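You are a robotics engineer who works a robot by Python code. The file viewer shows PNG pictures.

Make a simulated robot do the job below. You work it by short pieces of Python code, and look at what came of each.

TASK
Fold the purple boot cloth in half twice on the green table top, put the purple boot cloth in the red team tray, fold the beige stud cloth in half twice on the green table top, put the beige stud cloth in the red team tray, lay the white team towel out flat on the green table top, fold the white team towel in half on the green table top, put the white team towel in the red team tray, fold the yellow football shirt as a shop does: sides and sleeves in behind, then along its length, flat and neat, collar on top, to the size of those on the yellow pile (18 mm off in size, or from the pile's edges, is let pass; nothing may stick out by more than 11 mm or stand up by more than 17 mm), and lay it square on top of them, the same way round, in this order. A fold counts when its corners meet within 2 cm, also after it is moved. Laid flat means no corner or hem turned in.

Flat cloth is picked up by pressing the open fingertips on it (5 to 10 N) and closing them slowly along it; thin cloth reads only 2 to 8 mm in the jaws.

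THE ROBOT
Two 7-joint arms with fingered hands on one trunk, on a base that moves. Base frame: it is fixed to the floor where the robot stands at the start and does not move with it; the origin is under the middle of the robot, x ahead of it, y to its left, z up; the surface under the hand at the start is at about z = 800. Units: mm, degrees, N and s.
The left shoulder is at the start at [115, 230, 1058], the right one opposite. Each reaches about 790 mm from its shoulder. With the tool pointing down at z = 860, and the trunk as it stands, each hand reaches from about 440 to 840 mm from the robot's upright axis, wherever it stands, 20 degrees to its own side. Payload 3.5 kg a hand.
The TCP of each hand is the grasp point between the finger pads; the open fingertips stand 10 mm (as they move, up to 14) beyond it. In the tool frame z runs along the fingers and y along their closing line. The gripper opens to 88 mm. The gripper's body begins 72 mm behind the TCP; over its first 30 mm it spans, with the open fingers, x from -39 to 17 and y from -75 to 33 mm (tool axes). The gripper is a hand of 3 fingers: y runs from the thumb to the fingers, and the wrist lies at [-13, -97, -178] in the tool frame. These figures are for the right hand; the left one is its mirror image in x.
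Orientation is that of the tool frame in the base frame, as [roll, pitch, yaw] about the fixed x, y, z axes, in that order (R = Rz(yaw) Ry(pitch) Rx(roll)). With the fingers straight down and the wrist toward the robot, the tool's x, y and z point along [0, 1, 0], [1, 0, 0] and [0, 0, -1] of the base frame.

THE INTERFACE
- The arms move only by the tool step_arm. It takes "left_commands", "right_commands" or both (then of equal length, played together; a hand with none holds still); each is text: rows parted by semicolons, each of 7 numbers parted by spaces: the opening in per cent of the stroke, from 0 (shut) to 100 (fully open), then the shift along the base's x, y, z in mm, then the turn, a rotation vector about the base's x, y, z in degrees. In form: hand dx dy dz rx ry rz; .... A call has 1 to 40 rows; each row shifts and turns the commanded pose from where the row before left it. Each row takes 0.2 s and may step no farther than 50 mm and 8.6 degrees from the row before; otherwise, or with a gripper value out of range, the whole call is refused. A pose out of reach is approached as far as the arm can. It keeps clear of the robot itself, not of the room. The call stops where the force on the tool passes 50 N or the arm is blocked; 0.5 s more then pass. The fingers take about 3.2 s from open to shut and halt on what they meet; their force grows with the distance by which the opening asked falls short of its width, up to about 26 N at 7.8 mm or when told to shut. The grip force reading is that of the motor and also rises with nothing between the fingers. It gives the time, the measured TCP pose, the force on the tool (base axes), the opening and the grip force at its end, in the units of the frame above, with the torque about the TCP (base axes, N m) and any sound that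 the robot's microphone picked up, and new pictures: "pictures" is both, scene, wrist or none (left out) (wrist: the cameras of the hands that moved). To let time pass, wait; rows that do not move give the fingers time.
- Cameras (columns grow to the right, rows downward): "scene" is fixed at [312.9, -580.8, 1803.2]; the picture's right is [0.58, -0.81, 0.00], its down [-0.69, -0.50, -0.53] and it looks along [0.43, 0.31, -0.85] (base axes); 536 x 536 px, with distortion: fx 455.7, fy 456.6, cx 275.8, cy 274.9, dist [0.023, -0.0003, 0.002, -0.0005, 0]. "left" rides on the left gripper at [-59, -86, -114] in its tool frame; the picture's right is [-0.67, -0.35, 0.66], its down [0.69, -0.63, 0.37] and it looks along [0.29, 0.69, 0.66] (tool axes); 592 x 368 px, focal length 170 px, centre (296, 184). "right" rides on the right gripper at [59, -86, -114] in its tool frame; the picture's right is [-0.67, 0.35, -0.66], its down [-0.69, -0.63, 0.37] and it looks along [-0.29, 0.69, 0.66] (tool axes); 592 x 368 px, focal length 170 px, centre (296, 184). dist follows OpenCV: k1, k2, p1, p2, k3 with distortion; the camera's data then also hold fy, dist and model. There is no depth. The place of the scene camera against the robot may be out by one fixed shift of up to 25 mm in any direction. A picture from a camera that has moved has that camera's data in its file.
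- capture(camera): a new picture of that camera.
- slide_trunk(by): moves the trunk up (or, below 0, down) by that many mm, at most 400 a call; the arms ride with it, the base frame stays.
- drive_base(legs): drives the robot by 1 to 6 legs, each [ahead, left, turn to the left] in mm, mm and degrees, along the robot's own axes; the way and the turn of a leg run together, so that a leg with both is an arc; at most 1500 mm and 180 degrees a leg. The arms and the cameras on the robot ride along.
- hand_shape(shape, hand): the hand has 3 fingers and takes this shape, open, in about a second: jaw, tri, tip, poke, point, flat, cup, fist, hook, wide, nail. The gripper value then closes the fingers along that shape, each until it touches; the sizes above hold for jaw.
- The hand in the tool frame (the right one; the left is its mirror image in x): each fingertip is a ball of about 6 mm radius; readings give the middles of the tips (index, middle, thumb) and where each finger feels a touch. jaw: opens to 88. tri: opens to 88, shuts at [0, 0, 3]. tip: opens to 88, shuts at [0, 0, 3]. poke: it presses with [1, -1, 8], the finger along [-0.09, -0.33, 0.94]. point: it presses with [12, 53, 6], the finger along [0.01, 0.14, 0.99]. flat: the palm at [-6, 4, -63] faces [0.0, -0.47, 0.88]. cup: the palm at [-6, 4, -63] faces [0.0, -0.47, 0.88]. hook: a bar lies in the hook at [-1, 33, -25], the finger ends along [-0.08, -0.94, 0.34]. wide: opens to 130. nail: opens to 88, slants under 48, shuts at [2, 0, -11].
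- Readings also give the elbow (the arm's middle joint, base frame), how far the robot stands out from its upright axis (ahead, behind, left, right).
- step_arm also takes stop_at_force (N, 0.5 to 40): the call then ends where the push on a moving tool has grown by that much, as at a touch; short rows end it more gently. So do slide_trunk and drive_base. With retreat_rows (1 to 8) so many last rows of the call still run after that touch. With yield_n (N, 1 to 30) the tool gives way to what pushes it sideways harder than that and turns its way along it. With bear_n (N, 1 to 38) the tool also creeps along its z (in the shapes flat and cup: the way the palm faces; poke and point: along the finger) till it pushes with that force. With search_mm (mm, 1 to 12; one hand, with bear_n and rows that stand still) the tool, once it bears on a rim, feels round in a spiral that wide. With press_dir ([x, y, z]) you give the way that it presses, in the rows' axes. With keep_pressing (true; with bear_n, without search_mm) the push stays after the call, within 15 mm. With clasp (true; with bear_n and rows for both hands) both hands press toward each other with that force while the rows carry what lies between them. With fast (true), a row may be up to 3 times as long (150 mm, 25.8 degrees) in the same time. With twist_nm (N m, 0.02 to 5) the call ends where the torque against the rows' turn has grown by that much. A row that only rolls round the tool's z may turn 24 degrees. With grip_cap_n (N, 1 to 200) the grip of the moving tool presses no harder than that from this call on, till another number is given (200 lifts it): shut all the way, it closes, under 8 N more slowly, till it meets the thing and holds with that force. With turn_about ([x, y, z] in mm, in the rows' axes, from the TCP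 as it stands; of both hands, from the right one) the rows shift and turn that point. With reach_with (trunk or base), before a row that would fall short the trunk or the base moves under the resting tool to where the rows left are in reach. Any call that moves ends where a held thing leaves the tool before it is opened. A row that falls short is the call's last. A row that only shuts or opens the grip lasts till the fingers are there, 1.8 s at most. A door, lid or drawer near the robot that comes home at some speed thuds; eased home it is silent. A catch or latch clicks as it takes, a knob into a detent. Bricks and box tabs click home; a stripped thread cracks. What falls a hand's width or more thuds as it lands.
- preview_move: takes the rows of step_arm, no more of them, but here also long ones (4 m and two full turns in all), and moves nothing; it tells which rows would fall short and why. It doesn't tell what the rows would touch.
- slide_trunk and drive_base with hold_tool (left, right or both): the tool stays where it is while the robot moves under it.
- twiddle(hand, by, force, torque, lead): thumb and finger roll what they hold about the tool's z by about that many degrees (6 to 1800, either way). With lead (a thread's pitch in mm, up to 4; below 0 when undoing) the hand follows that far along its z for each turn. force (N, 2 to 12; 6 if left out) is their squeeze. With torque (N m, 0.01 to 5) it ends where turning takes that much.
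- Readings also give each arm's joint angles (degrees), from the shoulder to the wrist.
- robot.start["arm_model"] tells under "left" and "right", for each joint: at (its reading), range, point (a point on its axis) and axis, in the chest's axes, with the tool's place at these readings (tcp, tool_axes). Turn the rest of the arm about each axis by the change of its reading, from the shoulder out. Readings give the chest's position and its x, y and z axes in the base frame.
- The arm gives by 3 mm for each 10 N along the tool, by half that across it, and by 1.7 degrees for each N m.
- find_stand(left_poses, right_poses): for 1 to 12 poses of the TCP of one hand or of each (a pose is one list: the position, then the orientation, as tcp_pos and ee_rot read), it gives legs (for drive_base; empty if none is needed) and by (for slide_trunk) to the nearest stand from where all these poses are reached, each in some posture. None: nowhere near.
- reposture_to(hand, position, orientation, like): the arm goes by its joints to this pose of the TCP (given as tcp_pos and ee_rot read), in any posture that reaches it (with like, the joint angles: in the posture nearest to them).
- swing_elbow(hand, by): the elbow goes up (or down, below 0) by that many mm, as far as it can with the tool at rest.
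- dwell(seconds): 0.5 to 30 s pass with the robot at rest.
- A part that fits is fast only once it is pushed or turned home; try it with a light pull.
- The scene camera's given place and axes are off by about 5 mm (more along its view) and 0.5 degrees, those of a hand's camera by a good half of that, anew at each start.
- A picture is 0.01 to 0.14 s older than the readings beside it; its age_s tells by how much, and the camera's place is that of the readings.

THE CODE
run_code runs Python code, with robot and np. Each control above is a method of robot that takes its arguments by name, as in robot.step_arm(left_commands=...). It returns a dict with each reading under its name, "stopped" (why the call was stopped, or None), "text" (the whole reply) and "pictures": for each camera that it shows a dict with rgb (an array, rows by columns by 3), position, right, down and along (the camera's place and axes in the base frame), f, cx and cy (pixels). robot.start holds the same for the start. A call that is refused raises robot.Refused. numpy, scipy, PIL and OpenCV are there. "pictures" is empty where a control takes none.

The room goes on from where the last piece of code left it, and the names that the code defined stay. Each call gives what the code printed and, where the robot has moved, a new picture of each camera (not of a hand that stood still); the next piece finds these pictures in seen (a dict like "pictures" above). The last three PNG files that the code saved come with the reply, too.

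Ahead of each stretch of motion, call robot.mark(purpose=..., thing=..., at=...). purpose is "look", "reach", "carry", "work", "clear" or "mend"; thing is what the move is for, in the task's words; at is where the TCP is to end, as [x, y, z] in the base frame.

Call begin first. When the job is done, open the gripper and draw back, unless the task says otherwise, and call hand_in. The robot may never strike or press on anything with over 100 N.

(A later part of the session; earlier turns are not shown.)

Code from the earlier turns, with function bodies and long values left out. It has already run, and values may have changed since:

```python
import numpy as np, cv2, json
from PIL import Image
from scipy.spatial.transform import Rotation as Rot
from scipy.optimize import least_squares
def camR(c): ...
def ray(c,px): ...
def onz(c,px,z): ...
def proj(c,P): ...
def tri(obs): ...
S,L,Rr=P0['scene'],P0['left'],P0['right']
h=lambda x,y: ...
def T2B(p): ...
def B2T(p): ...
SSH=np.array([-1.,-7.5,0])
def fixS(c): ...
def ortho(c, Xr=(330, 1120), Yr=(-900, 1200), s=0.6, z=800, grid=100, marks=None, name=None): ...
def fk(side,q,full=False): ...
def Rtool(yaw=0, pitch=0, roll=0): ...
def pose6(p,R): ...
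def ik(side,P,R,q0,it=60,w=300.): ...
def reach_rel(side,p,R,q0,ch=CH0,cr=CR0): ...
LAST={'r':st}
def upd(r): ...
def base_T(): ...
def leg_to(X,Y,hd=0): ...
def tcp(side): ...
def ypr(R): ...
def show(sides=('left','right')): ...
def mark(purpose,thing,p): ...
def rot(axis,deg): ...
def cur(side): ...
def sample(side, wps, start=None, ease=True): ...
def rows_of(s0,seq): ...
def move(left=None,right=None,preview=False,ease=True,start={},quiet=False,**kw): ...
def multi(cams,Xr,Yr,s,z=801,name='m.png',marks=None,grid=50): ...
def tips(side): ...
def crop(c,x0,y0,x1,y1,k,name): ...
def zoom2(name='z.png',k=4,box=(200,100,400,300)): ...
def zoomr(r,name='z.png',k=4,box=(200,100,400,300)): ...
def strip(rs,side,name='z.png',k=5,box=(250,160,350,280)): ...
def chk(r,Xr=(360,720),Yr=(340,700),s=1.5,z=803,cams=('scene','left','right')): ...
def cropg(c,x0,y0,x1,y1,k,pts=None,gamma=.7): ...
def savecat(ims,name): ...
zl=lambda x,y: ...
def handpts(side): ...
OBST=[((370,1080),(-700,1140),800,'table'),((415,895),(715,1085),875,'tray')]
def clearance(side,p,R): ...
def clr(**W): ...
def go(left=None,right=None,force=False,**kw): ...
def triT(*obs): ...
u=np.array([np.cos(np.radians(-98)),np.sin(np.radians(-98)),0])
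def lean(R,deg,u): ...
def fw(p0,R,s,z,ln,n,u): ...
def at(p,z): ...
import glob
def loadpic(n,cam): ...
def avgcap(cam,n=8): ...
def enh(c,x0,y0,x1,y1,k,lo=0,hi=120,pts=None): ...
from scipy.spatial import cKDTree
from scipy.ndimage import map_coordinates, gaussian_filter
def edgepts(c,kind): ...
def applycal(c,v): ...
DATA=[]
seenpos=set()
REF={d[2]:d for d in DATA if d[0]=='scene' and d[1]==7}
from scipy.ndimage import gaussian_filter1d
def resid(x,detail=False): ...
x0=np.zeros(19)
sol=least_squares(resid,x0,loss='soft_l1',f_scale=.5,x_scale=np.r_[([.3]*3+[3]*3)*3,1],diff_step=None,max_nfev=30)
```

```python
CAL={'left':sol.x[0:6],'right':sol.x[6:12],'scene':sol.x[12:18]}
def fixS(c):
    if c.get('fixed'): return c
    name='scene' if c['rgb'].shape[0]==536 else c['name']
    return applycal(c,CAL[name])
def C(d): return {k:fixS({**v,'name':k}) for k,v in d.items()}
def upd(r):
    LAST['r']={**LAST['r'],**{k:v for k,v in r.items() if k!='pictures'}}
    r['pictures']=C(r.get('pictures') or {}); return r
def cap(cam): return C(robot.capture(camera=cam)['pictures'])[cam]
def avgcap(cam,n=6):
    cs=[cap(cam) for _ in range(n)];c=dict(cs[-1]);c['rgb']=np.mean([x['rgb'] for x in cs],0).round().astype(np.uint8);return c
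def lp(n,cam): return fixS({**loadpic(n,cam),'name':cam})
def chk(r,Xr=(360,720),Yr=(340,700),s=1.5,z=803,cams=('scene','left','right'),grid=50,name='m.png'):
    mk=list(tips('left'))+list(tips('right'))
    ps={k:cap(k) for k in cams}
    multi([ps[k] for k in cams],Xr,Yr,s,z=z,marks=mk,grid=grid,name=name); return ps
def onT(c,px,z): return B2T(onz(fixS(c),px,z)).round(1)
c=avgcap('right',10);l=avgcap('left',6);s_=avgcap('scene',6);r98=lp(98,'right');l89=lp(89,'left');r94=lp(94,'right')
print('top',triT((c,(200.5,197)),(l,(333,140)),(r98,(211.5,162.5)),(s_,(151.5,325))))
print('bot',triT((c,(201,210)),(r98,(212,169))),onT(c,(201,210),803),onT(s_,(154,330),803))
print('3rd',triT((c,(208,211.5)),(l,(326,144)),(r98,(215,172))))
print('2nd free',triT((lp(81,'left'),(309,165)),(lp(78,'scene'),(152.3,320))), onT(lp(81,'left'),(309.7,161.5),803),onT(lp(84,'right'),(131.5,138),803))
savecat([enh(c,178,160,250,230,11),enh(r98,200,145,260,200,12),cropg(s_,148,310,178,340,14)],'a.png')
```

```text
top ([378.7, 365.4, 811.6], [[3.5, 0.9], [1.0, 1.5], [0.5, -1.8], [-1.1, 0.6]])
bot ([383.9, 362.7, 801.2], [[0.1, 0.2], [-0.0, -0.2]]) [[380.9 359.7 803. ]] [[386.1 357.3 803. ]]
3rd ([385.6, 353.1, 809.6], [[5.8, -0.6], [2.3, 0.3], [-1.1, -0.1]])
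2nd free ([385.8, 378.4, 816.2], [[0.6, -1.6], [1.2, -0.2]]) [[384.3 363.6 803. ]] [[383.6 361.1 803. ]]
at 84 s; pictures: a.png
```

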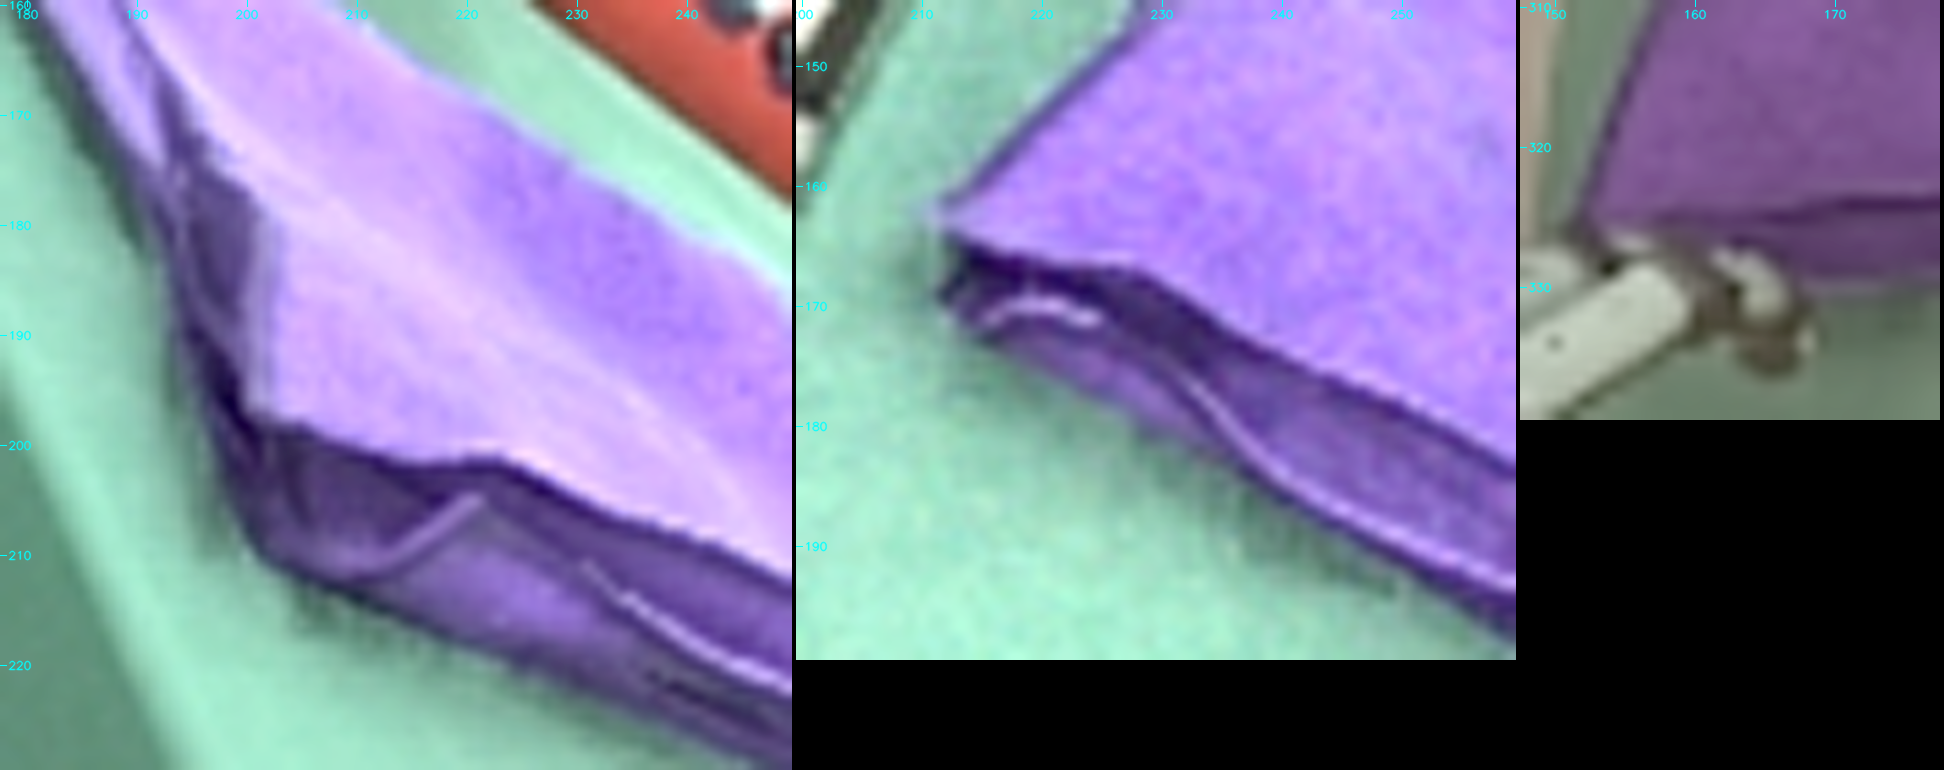

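```python
mk=list(tips('left'))
savecat([ortho(l,(370,550),(420,540),4,806,25,mk),ortho(s_,(370,550),(420,540),4,808,25,mk),ortho(s_,(400,920),(680,1140),1.4,804,50)],'a.png')
S7=lp(7,'scene');L3=lp(3,'left');R3=lp(3,'right');R13=lp(13,'right')
savecat([cropg(S7,170,100,355,220,5),cropg(R3,170,0,310,105,5)],'b.png')
```

```text
at 84 s; pictures: a.png, b.png
```

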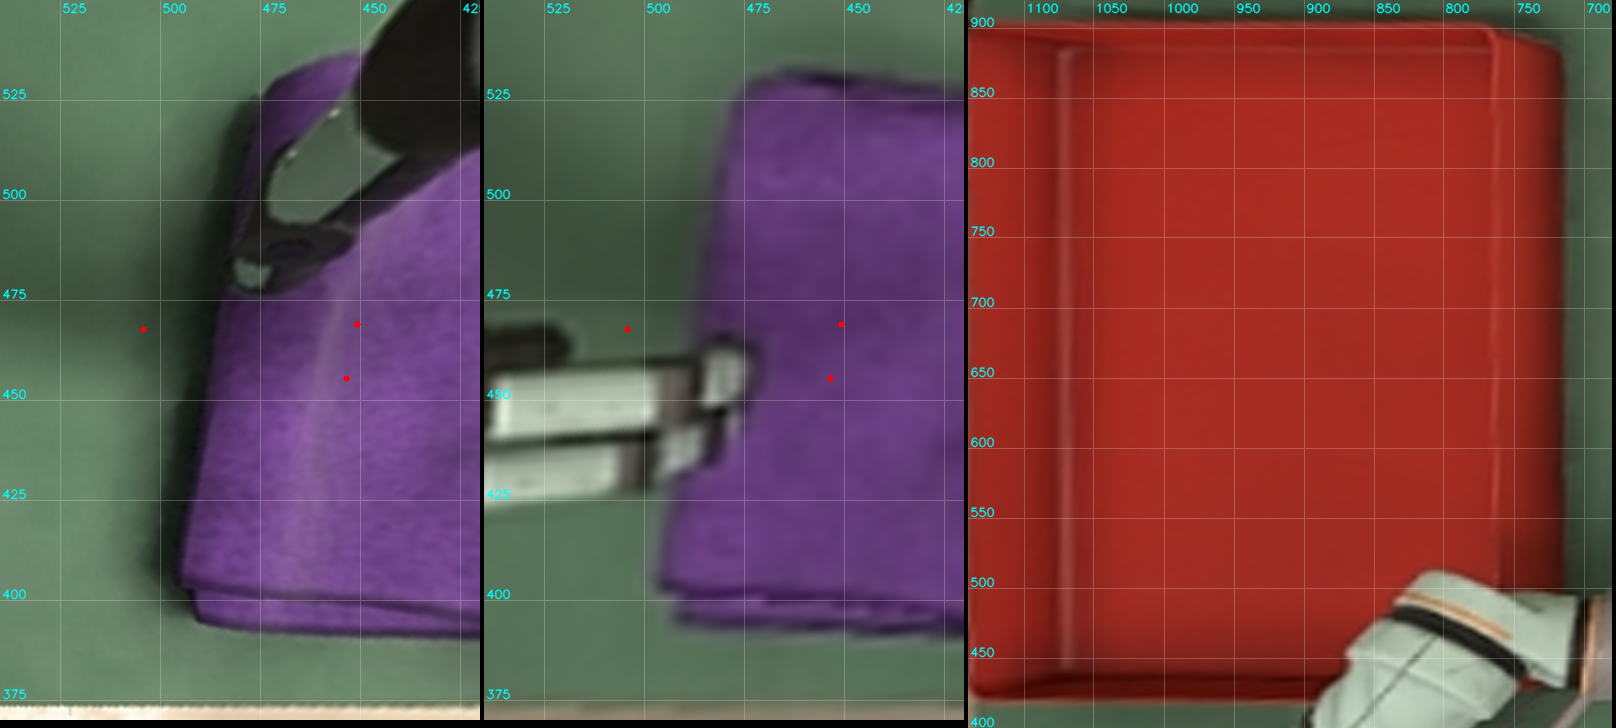

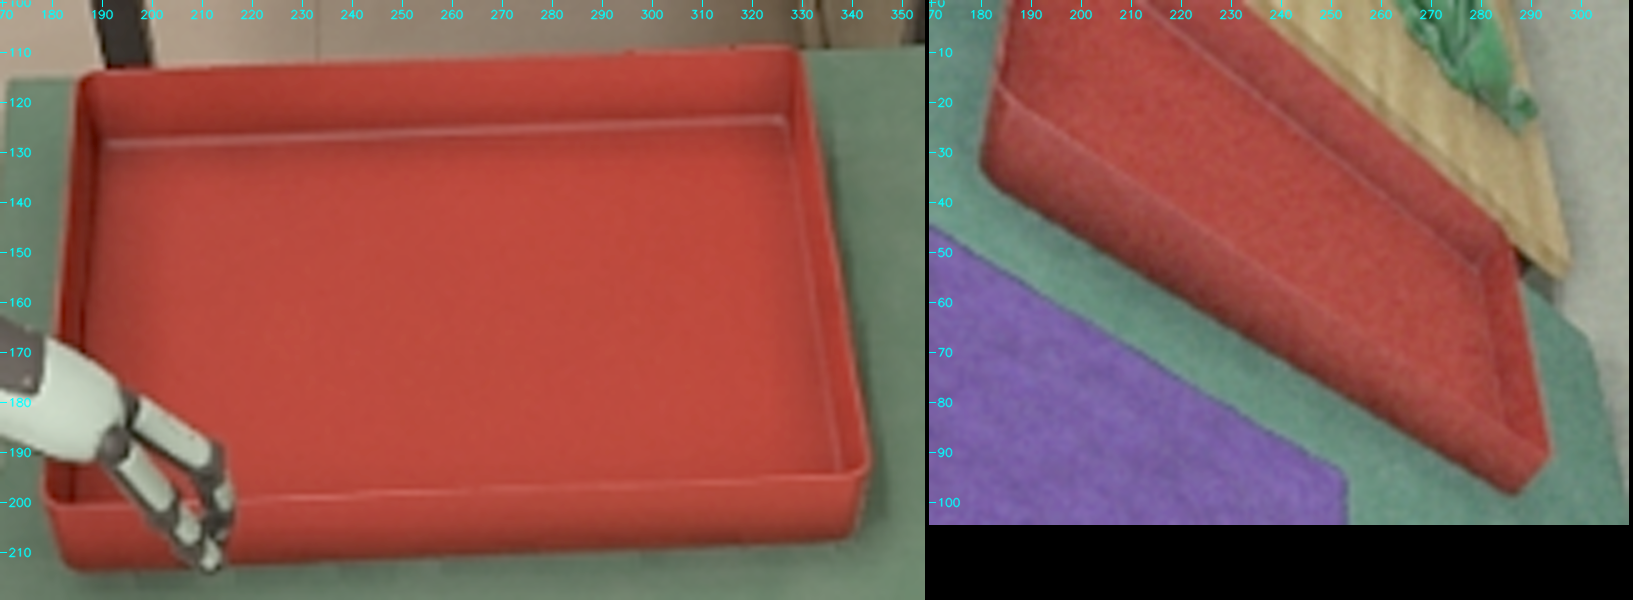

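```python
mark('reach','purple boot cloth',[463,482,816])
RgL=Rtool(-98,11)
r=go(left=[(6,[463,482,819],RgL,36)],right=[(6,[430,290,925],Rtool(48,15),26)],quiet=True)
r=move(left=[(4,None,None,36)],bear_n=4)
pl,_=tcp('left')
mark('work','purple boot cloth',pl+15*u)
r=move(left=[(8,pl+15*u,None,(36,4)),(3,None,None,0)],bear_n=4,ease=False,pictures='wrist')
print(r['left_fingertips'])
savecat([cropg(r['pictures']['left'],250,140,410,290,5),cropg(cap('right'),180,100,340,250,5)],'a.png')
```

```text
left clearance (41.4, 'table4')
right clearance (49.1, 'table4')
  >> ["left joints allow a turn about the tool's z of: [210.0, -140.0]", "right joints allow a turn about the tool's z of: [0.0, -260.0]"]
left 4 rows, max step [0. 0.]
t 87.2 stopped None base [-1.930e+01  4.988e+02  3.000e-01] chest z 1118.2
  left [462.1 480.7 815.6] ypr [-97.7  10.9  -0.3] w 36.7 gf 0.1 F [-0.6  2.6  4.1] q [55, 27, -41, 86, 109, -82, -27]
  >> ["left joints allow a turn about the tool's z of: [210.0, -140.0]"]
left 11 rows, max step [1.9 0. ]
t 90.6 stopped None base [-1.930e+01  4.988e+02  3.000e-01] chest z 1118.2
  left [459.8 465.2 810.7] ypr [-97.7  11.1  -0.3] w 10.1 gf 9.9 F [-1.2  0.3  3.9] q [56, 25, -42, 84, 107, -80, -27]
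  >> ["left joints allow a turn about the tool's z of: [210.0, -130.0]"]
[[-5.1, 8.2, 2.0], [9.4, 10.1, 1.3], [-0.4, -5.1, 1.0]]
at 91 s; pictures: scene, right, left, a.png
```

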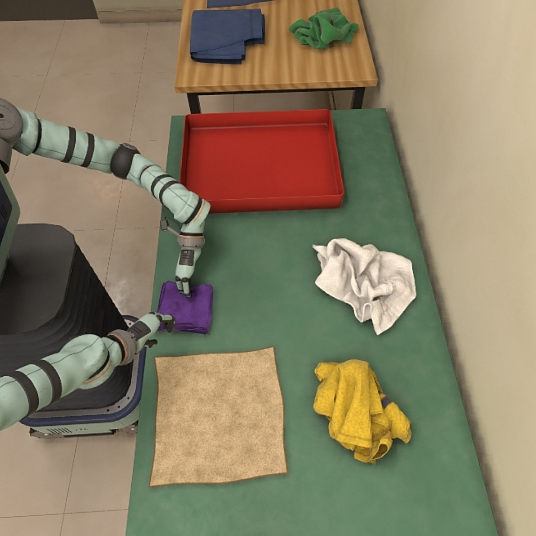

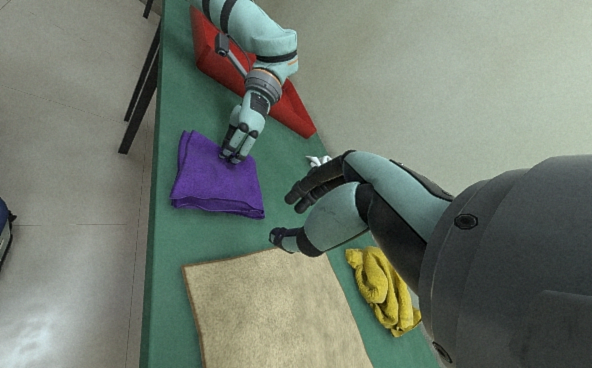

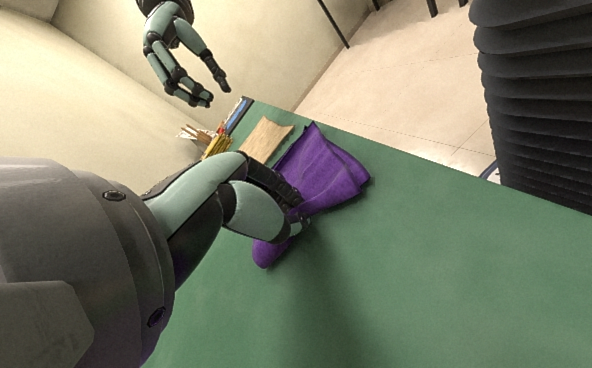

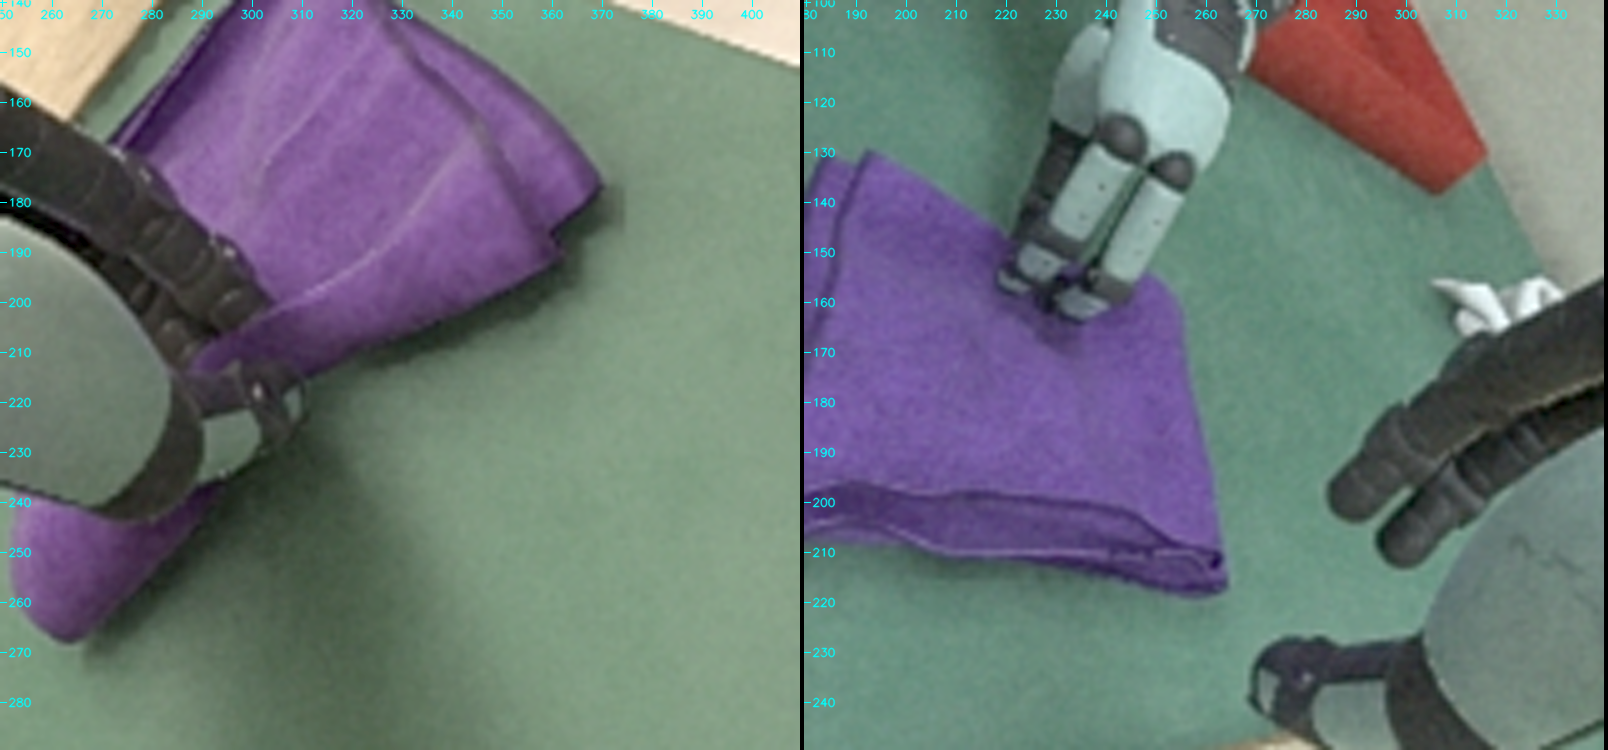

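```python
mark('carry','purple boot cloth',[500,560,995])
pl,Rl=tcp('left')
r=go(left=[(4,at(pl+12*u,860),Rtool(-98,15),0),(4,at(pl+20*u,935),None,0),(5,[490,540,995],Rtool(-80,15),0)],pictures='both')
N={'right':cap('right'),**r['pictures']}
savecat([cropg(N['left'],230,130,420,330,4),cropg(N['right'],230,10,400,210,4)],'a.png')
```

```text
left clearance (37.2, 'table4')
left 13 rows, max step [32.9  3.6]
t 93.6 stopped None base [-1.930e+01  4.988e+02  3.000e-01] chest z 1118.9
  left [490.1 540.5 994. ] ypr [-79.9  14.9   0. ] w 10.1 gf 10.2 F [-0.3 -1.5 -0.6] q [65, 44, -32, 102, 114, -81, 1]
  >> ["left joints allow a turn about the tool's z of: [70.0, -120.0]"]
at 94 s; pictures: scene, left, a.png
```

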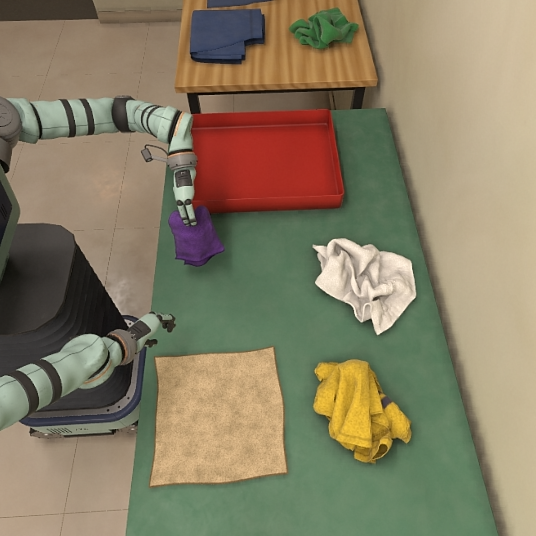

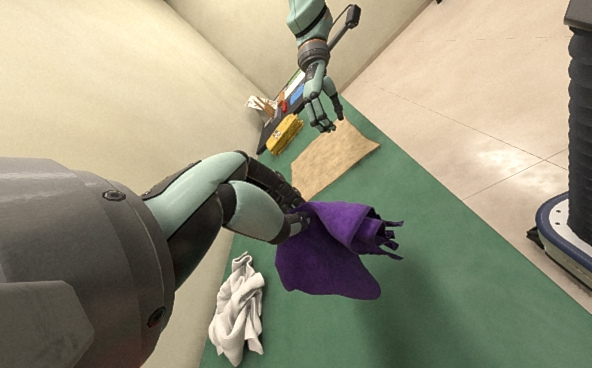

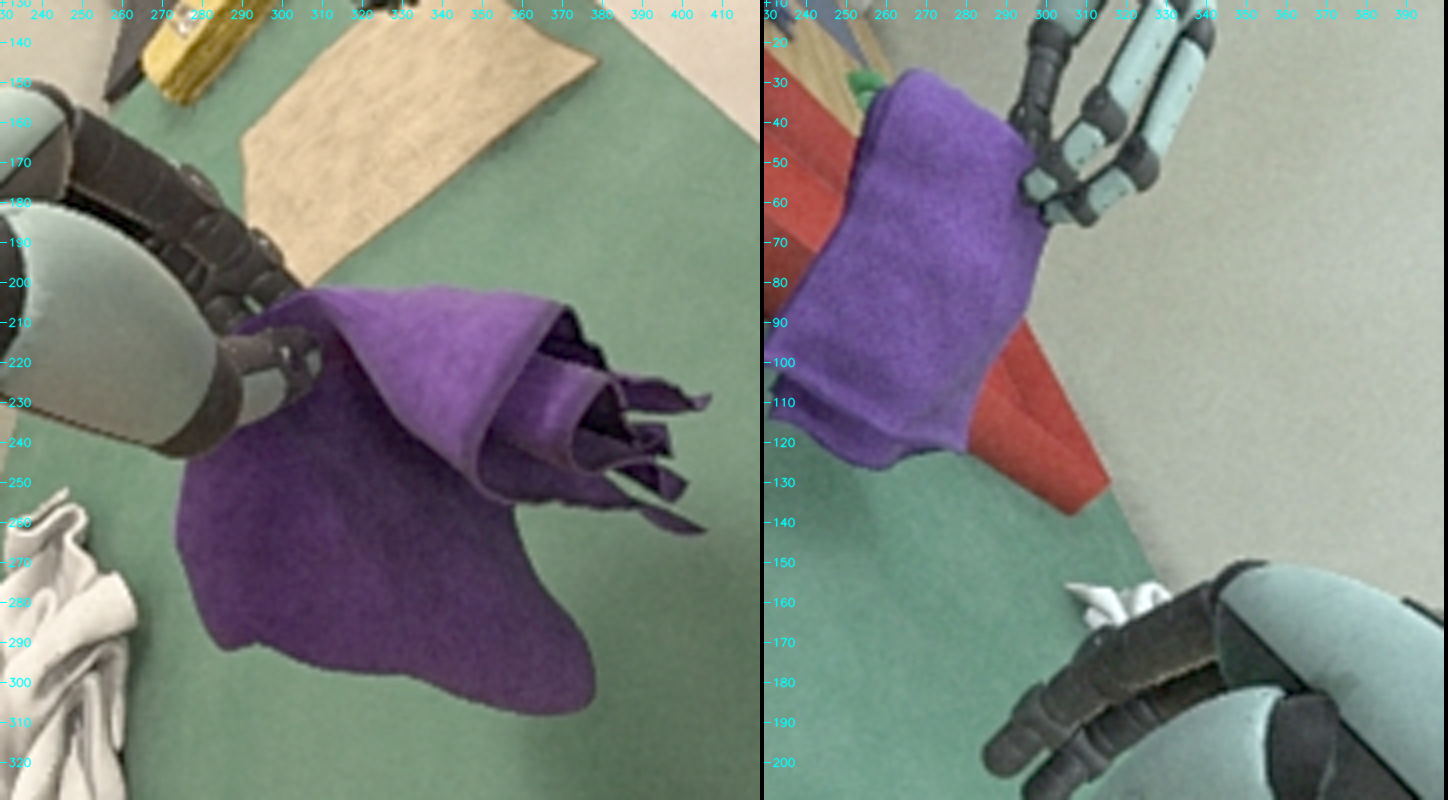

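```python
N={k:avgcap(k,4) for k in ('scene','left','right')}
savecat([cropg(N['scene'],160,195,235,275,9),cropg(N['right'],205,15,315,140,6)],'a.png')
p,R=tcp('left')
def epi(c1,px,zs): return [onT(c1,px,z)[0] for z in zs]
for nm,px in (('bot corner',(407,262)),('top corner',(407,228)),('far low',(376,305)),('far spine',(286,291)),('near spine',(349,250))):
    pts=epi(N['left'],px,(870,890,910,930,950,970));print(nm,[ (q.tolist(),proj(N['scene'],T2B(q))[0].round().tolist(),proj(N['right'],T2B(q))[0].round().tolist()) for q in pts])
```

```text
bot corner [([456.6, 559.6, 870.0], [183.0, 245.0], [232.0, 92.0]), ([452.4, 567.4, 890.0], [180.0, 238.0], [235.0, 80.0]), ([448.2, 575.2, 910.0], [177.0, 230.0], [239.0, 66.0]), ([444.0, 583.0, 930.0], [174.0, 223.0], [242.0, 52.0]), ([439.8, 590.7, 950.0], [171.0, 215.0], [246.0, 37.0]), ([435.6, 598.5, 970.0], [168.0, 208.0], [251.0, 20.0])]
top corner [([437.9, 527.2, 870.0], [175.0, 256.0], [225.0, 98.0]), ([435.5, 538.1, 890.0], [173.0, 248.0], [229.0, 84.0]), ([433.0, 548.9, 910.0], [170.0, 239.0], [233.0, 69.0]), ([430.6, 559.8, 930.0], [168.0, 231.0], [238.0, 53.0]), ([428.2, 570.7, 950.0], [166.0, 222.0], [242.0, 37.0]), ([425.8, 581.5, 970.0], [163.0, 213.0], [248.0, 19.0])]
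far low [([505.9, 586.2, 870.0], [203.0, 235.0], [251.0, 98.0]), ([497.0, 591.4, 890.0], [198.0, 229.0], [253.0, 87.0]), ([488.1, 596.7, 910.0], [194.0, 223.0], [255.0, 75.0]), ([479.2, 601.9, 930.0], [189.0, 216.0], [257.0, 61.0]), ([470.3, 607.2, 950.0], [184.0, 210.0], [259.0, 47.0]), ([461.4, 612.4, 970.0], [179.0, 203.0], [261.0, 31.0])]
far spine [([648.3, 532.3, 870.0], [259.0, 250.0], [300.0, 141.0]), ([625.8, 542.7, 890.0], [249.0, 243.0], [299.0, 130.0]), ([603.3, 553.1, 910.0], [240.0, 235.0], [298.0, 117.0]), ([580.8, 563.5, 930.0], [230.0, 227.0], [296.0, 103.0]), ([558.3, 573.8, 950.0], [220.0, 219.0], [295.0, 87.0]), ([535.9, 584.2, 970.0], [210.0, 211.0], [294.0, 69.0])]
near spine [([516.4, 518.9, 870.0], [206.0, 257.0], [262.0, 122.0]), ([506.5, 530.6, 890.0], [201.0, 249.0], [263.0, 109.0]), ([496.6, 542.3, 910.0], [196.0, 240.0], [265.0, 94.0]), ([486.7, 553.9, 930.0], [191.0, 232.0], [266.0, 78.0]), ([476.8, 565.6, 950.0], [186.0, 223.0], [267.0, 61.0]), ([466.9, 577.2, 970.0], [181.0, 214.0], [269.0, 43.0])]
at 97 s; pictures: a.png
```

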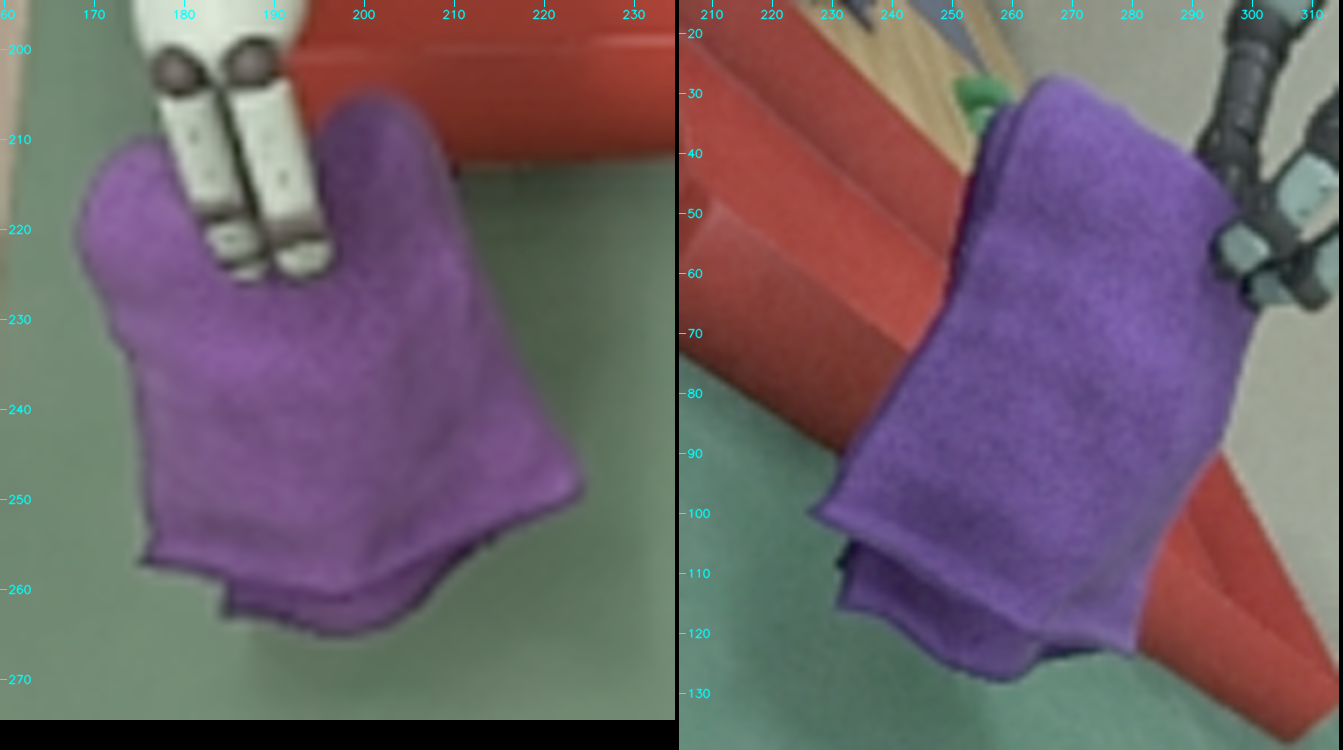

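```python
for f in sorted(glob.glob('pics/05*_right.json')): print(f,B2T(json.load(open(f))['position']).round())
def sideview(c,p,R,name):
    ys=np.arange(-130,90,.25);zs=np.arange(-170,25,.25);YY,ZZ=np.meshgrid(ys,zs)
    P=T2B(np.array(p)+np.c_[np.zeros(YY.size),YY.ravel(),ZZ.ravel()]@R.T);uv=proj(c,P).astype(np.float32).reshape(*YY.shape,2)
    im=cv2.remap(np.ascontiguousarray(c['rgb']),uv[...,0],uv[...,1],cv2.INTER_CUBIC)
    for y in range(-120,90,20): cv2.line(im,((y+130)*4,0),((y+130)*4,im.shape[0]),(255,255,0),1);cv2.putText(im,str(y),((y+130)*4,12),0,.45,(0,0,255),1)
    for z in range(-160,25,20): cv2.line(im,(0,(z+170)*4),(im.shape[1],(z+170)*4),(255,255,0),1);cv2.putText(im,str(z),(0,(z+170)*4),0,.45,(0,0,255),1)
    Image.fromarray(im).save(name)
n=[int(f[5:8]) for f in sorted(glob.glob('pics/05*_right.json'))]
sideview(lp(n[1],'right'),[520.1,568.2,822.6],Rtool(-50),'a.png')
```

```text
pics/050_right.json [276. 322. 896.]
pics/052_right.json [271. 330. 891.]
pics/053_right.json [271. 330. 891.]
pics/055_right.json [281. 340. 868.]
pics/056_right.json [281. 340. 868.]
pics/058_right.json [268. 316. 852.]
at 97 s; pictures: a.png
```

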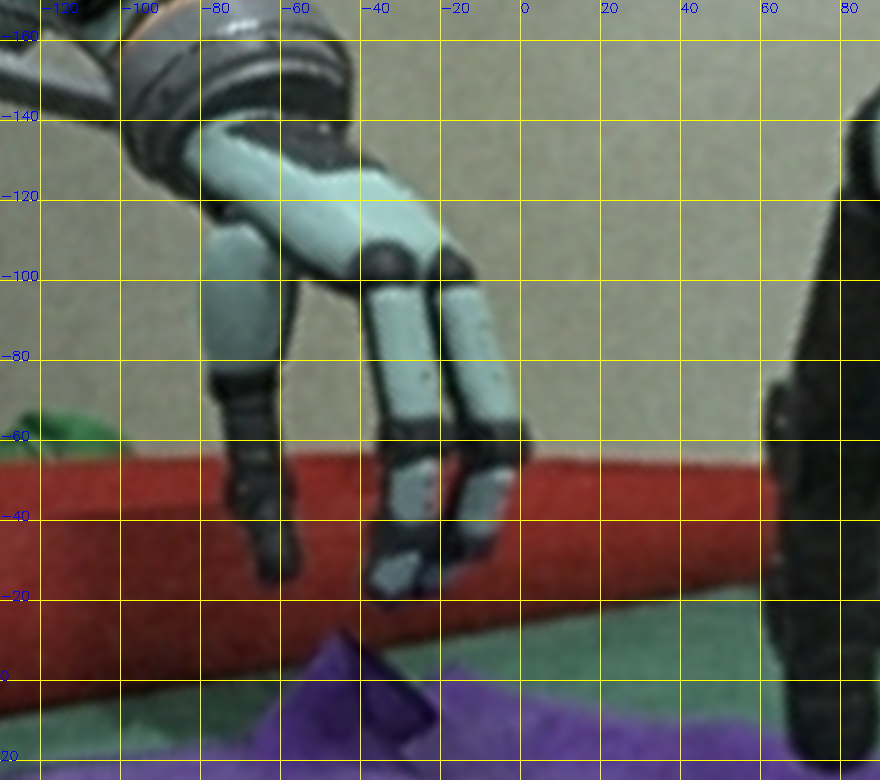

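```python
sideview(lp(56,'right'),[520.1,568.2,822.6],Rtool(-50),'a.png')
```

```text
at 97 s; pictures: a.png
```

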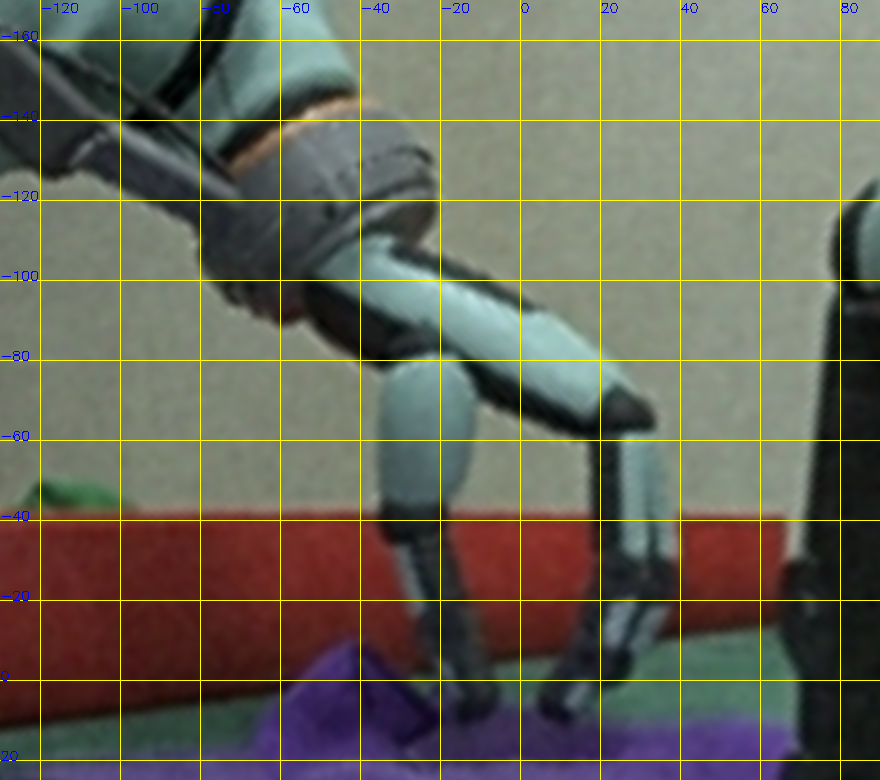

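```python
def handpts(side):
    sx=1 if side=='right' else -1
    return [([59*sx,-86,-114],24),([-13*sx,-97,-178],48),([-11*sx,-52,-112],32),([-6*sx,-28,-58],14),([0,-32,-38],10),([-2*sx,34,-26],12),([-4*sx,26,-67],14)]
OBST[:]=[((370,1080),(-700,1140),800,'table'),((430,438),(712,1080),857,'trayN'),((886,894),(712,1080),857,'trayF'),((430,894),(710,718),857,'trayR'),((430,894),(1074,1082),857,'trayL')]
mark('carry','purple boot cloth',[498,995,822])
r=go(left=[(6,[560,730,1020],Rtool(-45,15),0),(7,[640,975,1005],Rtool(0,18),0),(4,[630,993,945],Rtool(0,22),0),(4,[585,995,900],Rtool(0,25),0),(4,[540,995,858],Rtool(0,22),0)],pictures='both')
N=r['pictures']
savecat([cropg(N['left'],200,80,440,330,3),cropg(N['scene'],170,100,270,190,8)],'a.png')
```

```text
left clearance (51.5, 'trayN0')
left 25 rows, max step [46.6  6.4]
t 102.0 stopped None base [-1.930e+01  4.988e+02  3.000e-01] chest z 1118.2
  left [539.4 995.1 857.3] ypr [ 0.1 22.2  0.1] w 10.1 gf 9.7 F [0.3 0.1 1. ] q [11, 69, -3, 93, 65, -35, 24]
  >> ["left joints allow a turn about the tool's z of: [0.0, -170.0]"]
at 102 s; pictures: scene, left, a.png
```

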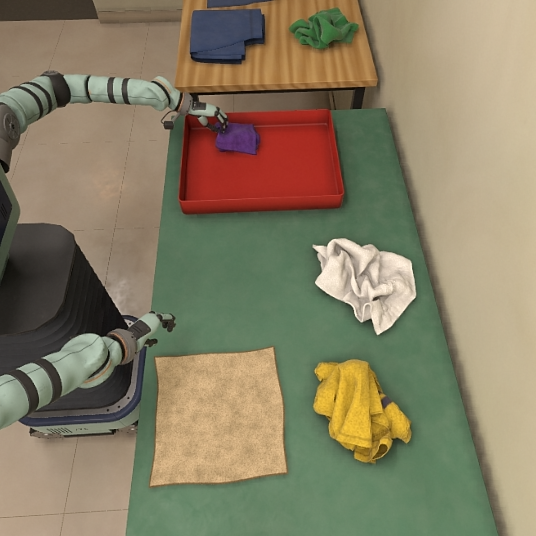

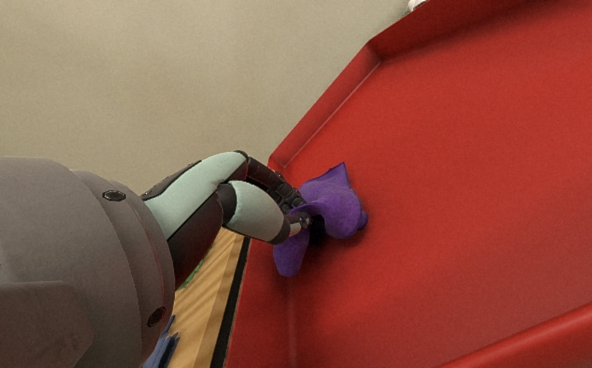

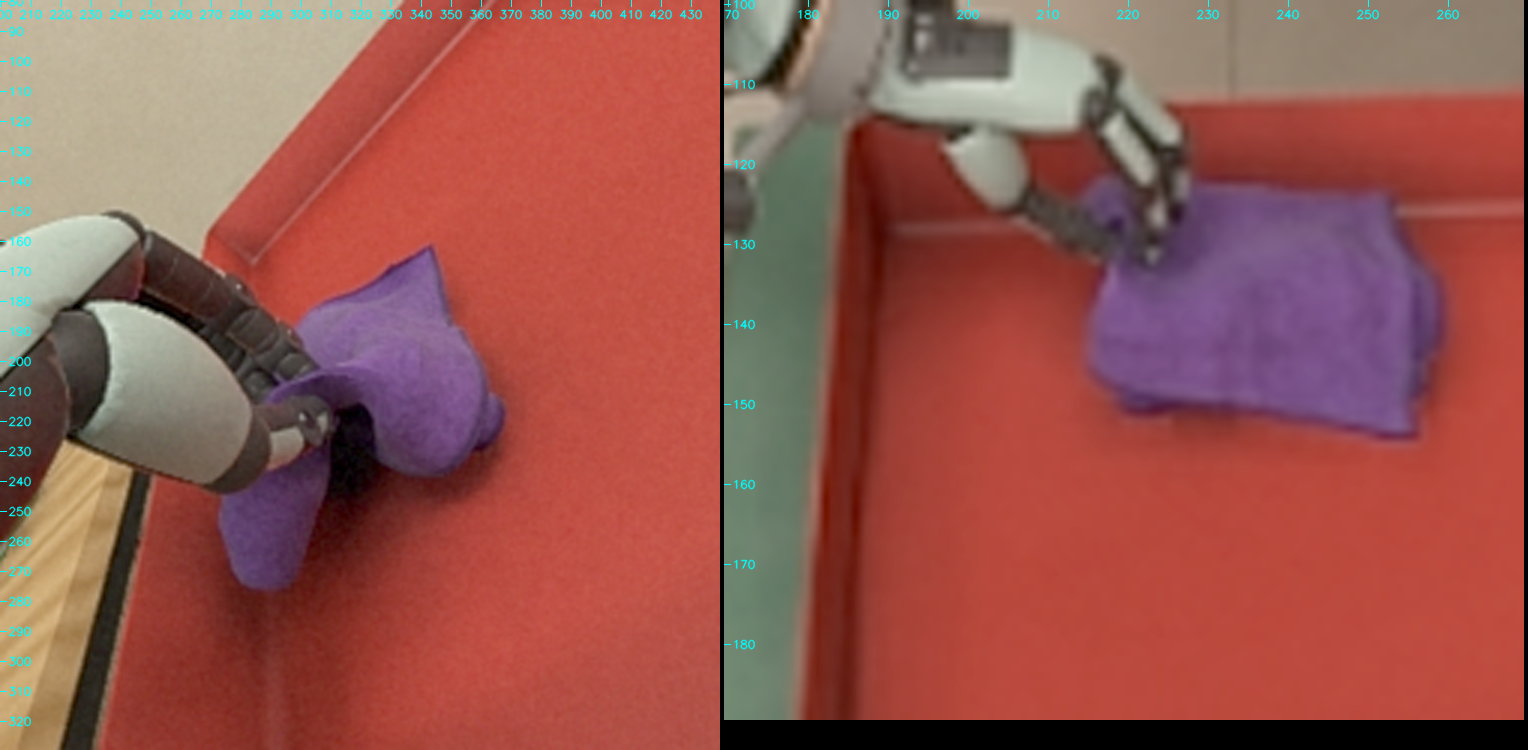

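```python
r=go(left=[(3,[515,995,838],Rtool(0,18),0),(3,[498,995,819],Rtool(0,14),0)],pictures='both')
N=r['pictures']
savecat([cropg(N['left'],200,80,440,330,3),cropg(N['scene'],170,100,270,190,8)],'a.png')
```

```text
left clearance (8.0, 'trayN3')
left 6 rows, max step [13.   1.4]
t 103.8 stopped None base [-1.930e+01  4.988e+02  3.000e-01] chest z 1118.2
  left [498.1 994.9 819.2] ypr [-0.3 13.7 -0.1] w 10.1 gf 10.0 F [-1.6 -0.5  1.4] q [6, 72, -5, 96, 69, -38, 25]
  >> ["left joints allow a turn about the tool's z of: [0.0, -170.0]"]
at 104 s; pictures: scene, left, a.png
```

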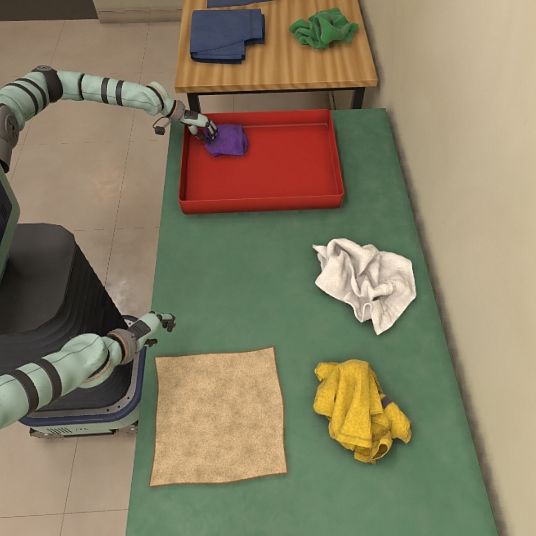

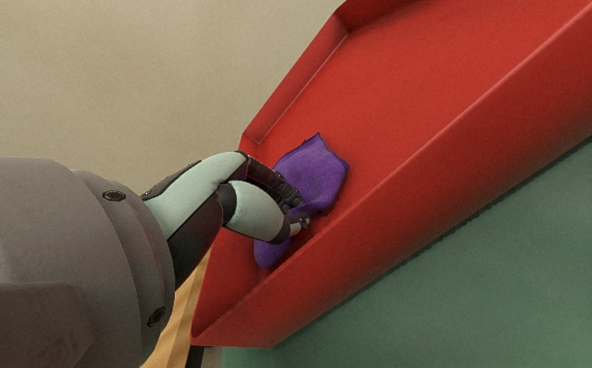

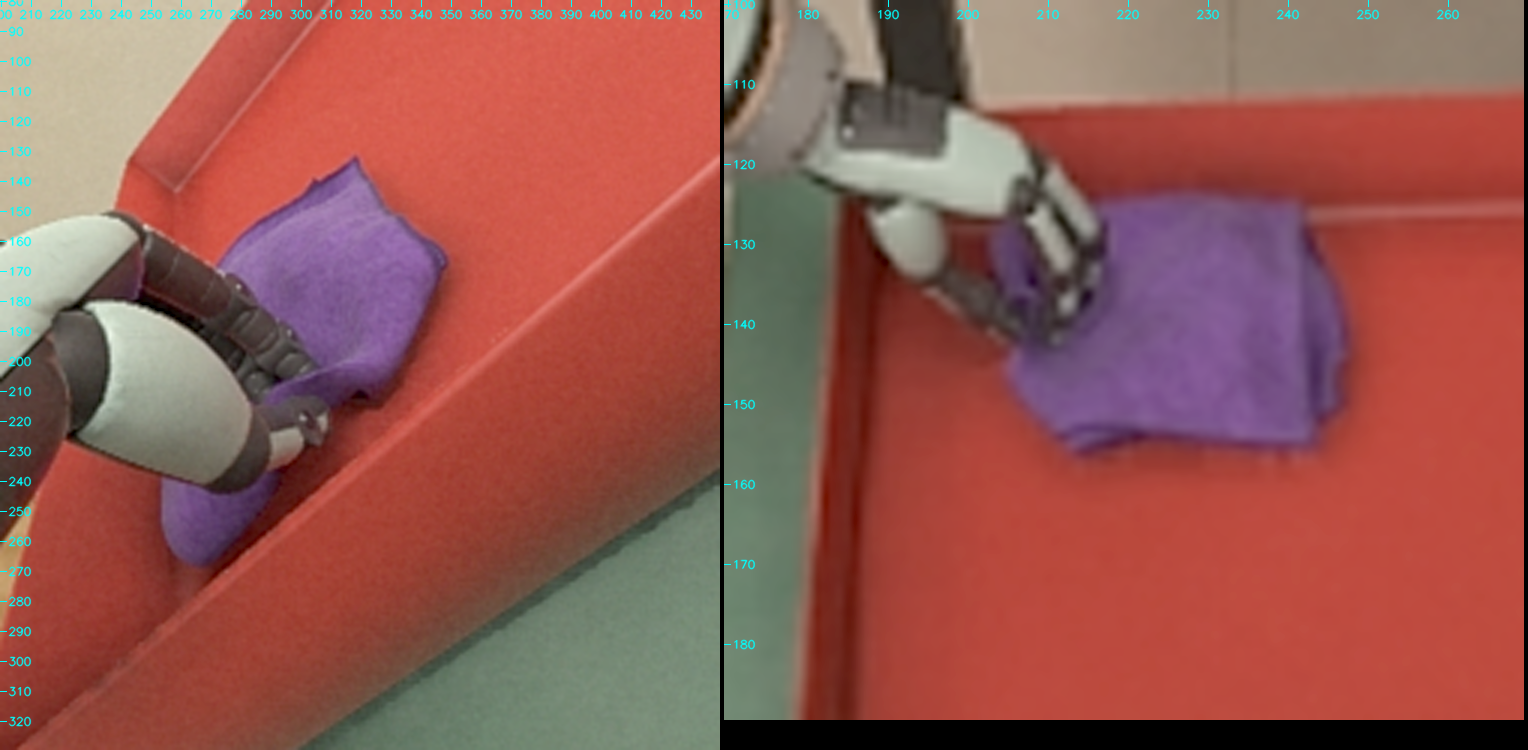

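```python
N={k:avgcap(k,5) for k in ('scene','left')}
print('top',triT((N['left'],(319,132)),(N['scene'],(243.5,155))))
print('3rd',triT((N['left'],(304,140)),(N['scene'],(246.5,150))))
print('spine end',triT((N['left'],(349,168)),(N['scene'],(213,156))))
savecat([cropg(N['left'],265,120,365,225,8),cropg(N['scene'],198,118,256,162,14)],'a.png')
ortho(N['scene'],(440,680),(880,1100),3.5,810,25,name='b.png');
```

```text
top ([611.3, 932.2, 810.1], [[-0.8, -0.0], [-0.1, 0.3]])
3rd ([621.5, 953.1, 812.9], [[0.5, 0.0], [0.0, -0.3]])
spine end ([516.5, 938.1, 805.2], [[-1.0, -0.1], [-0.1, 0.3]])
at 104 s; pictures: a.png, b.png
```

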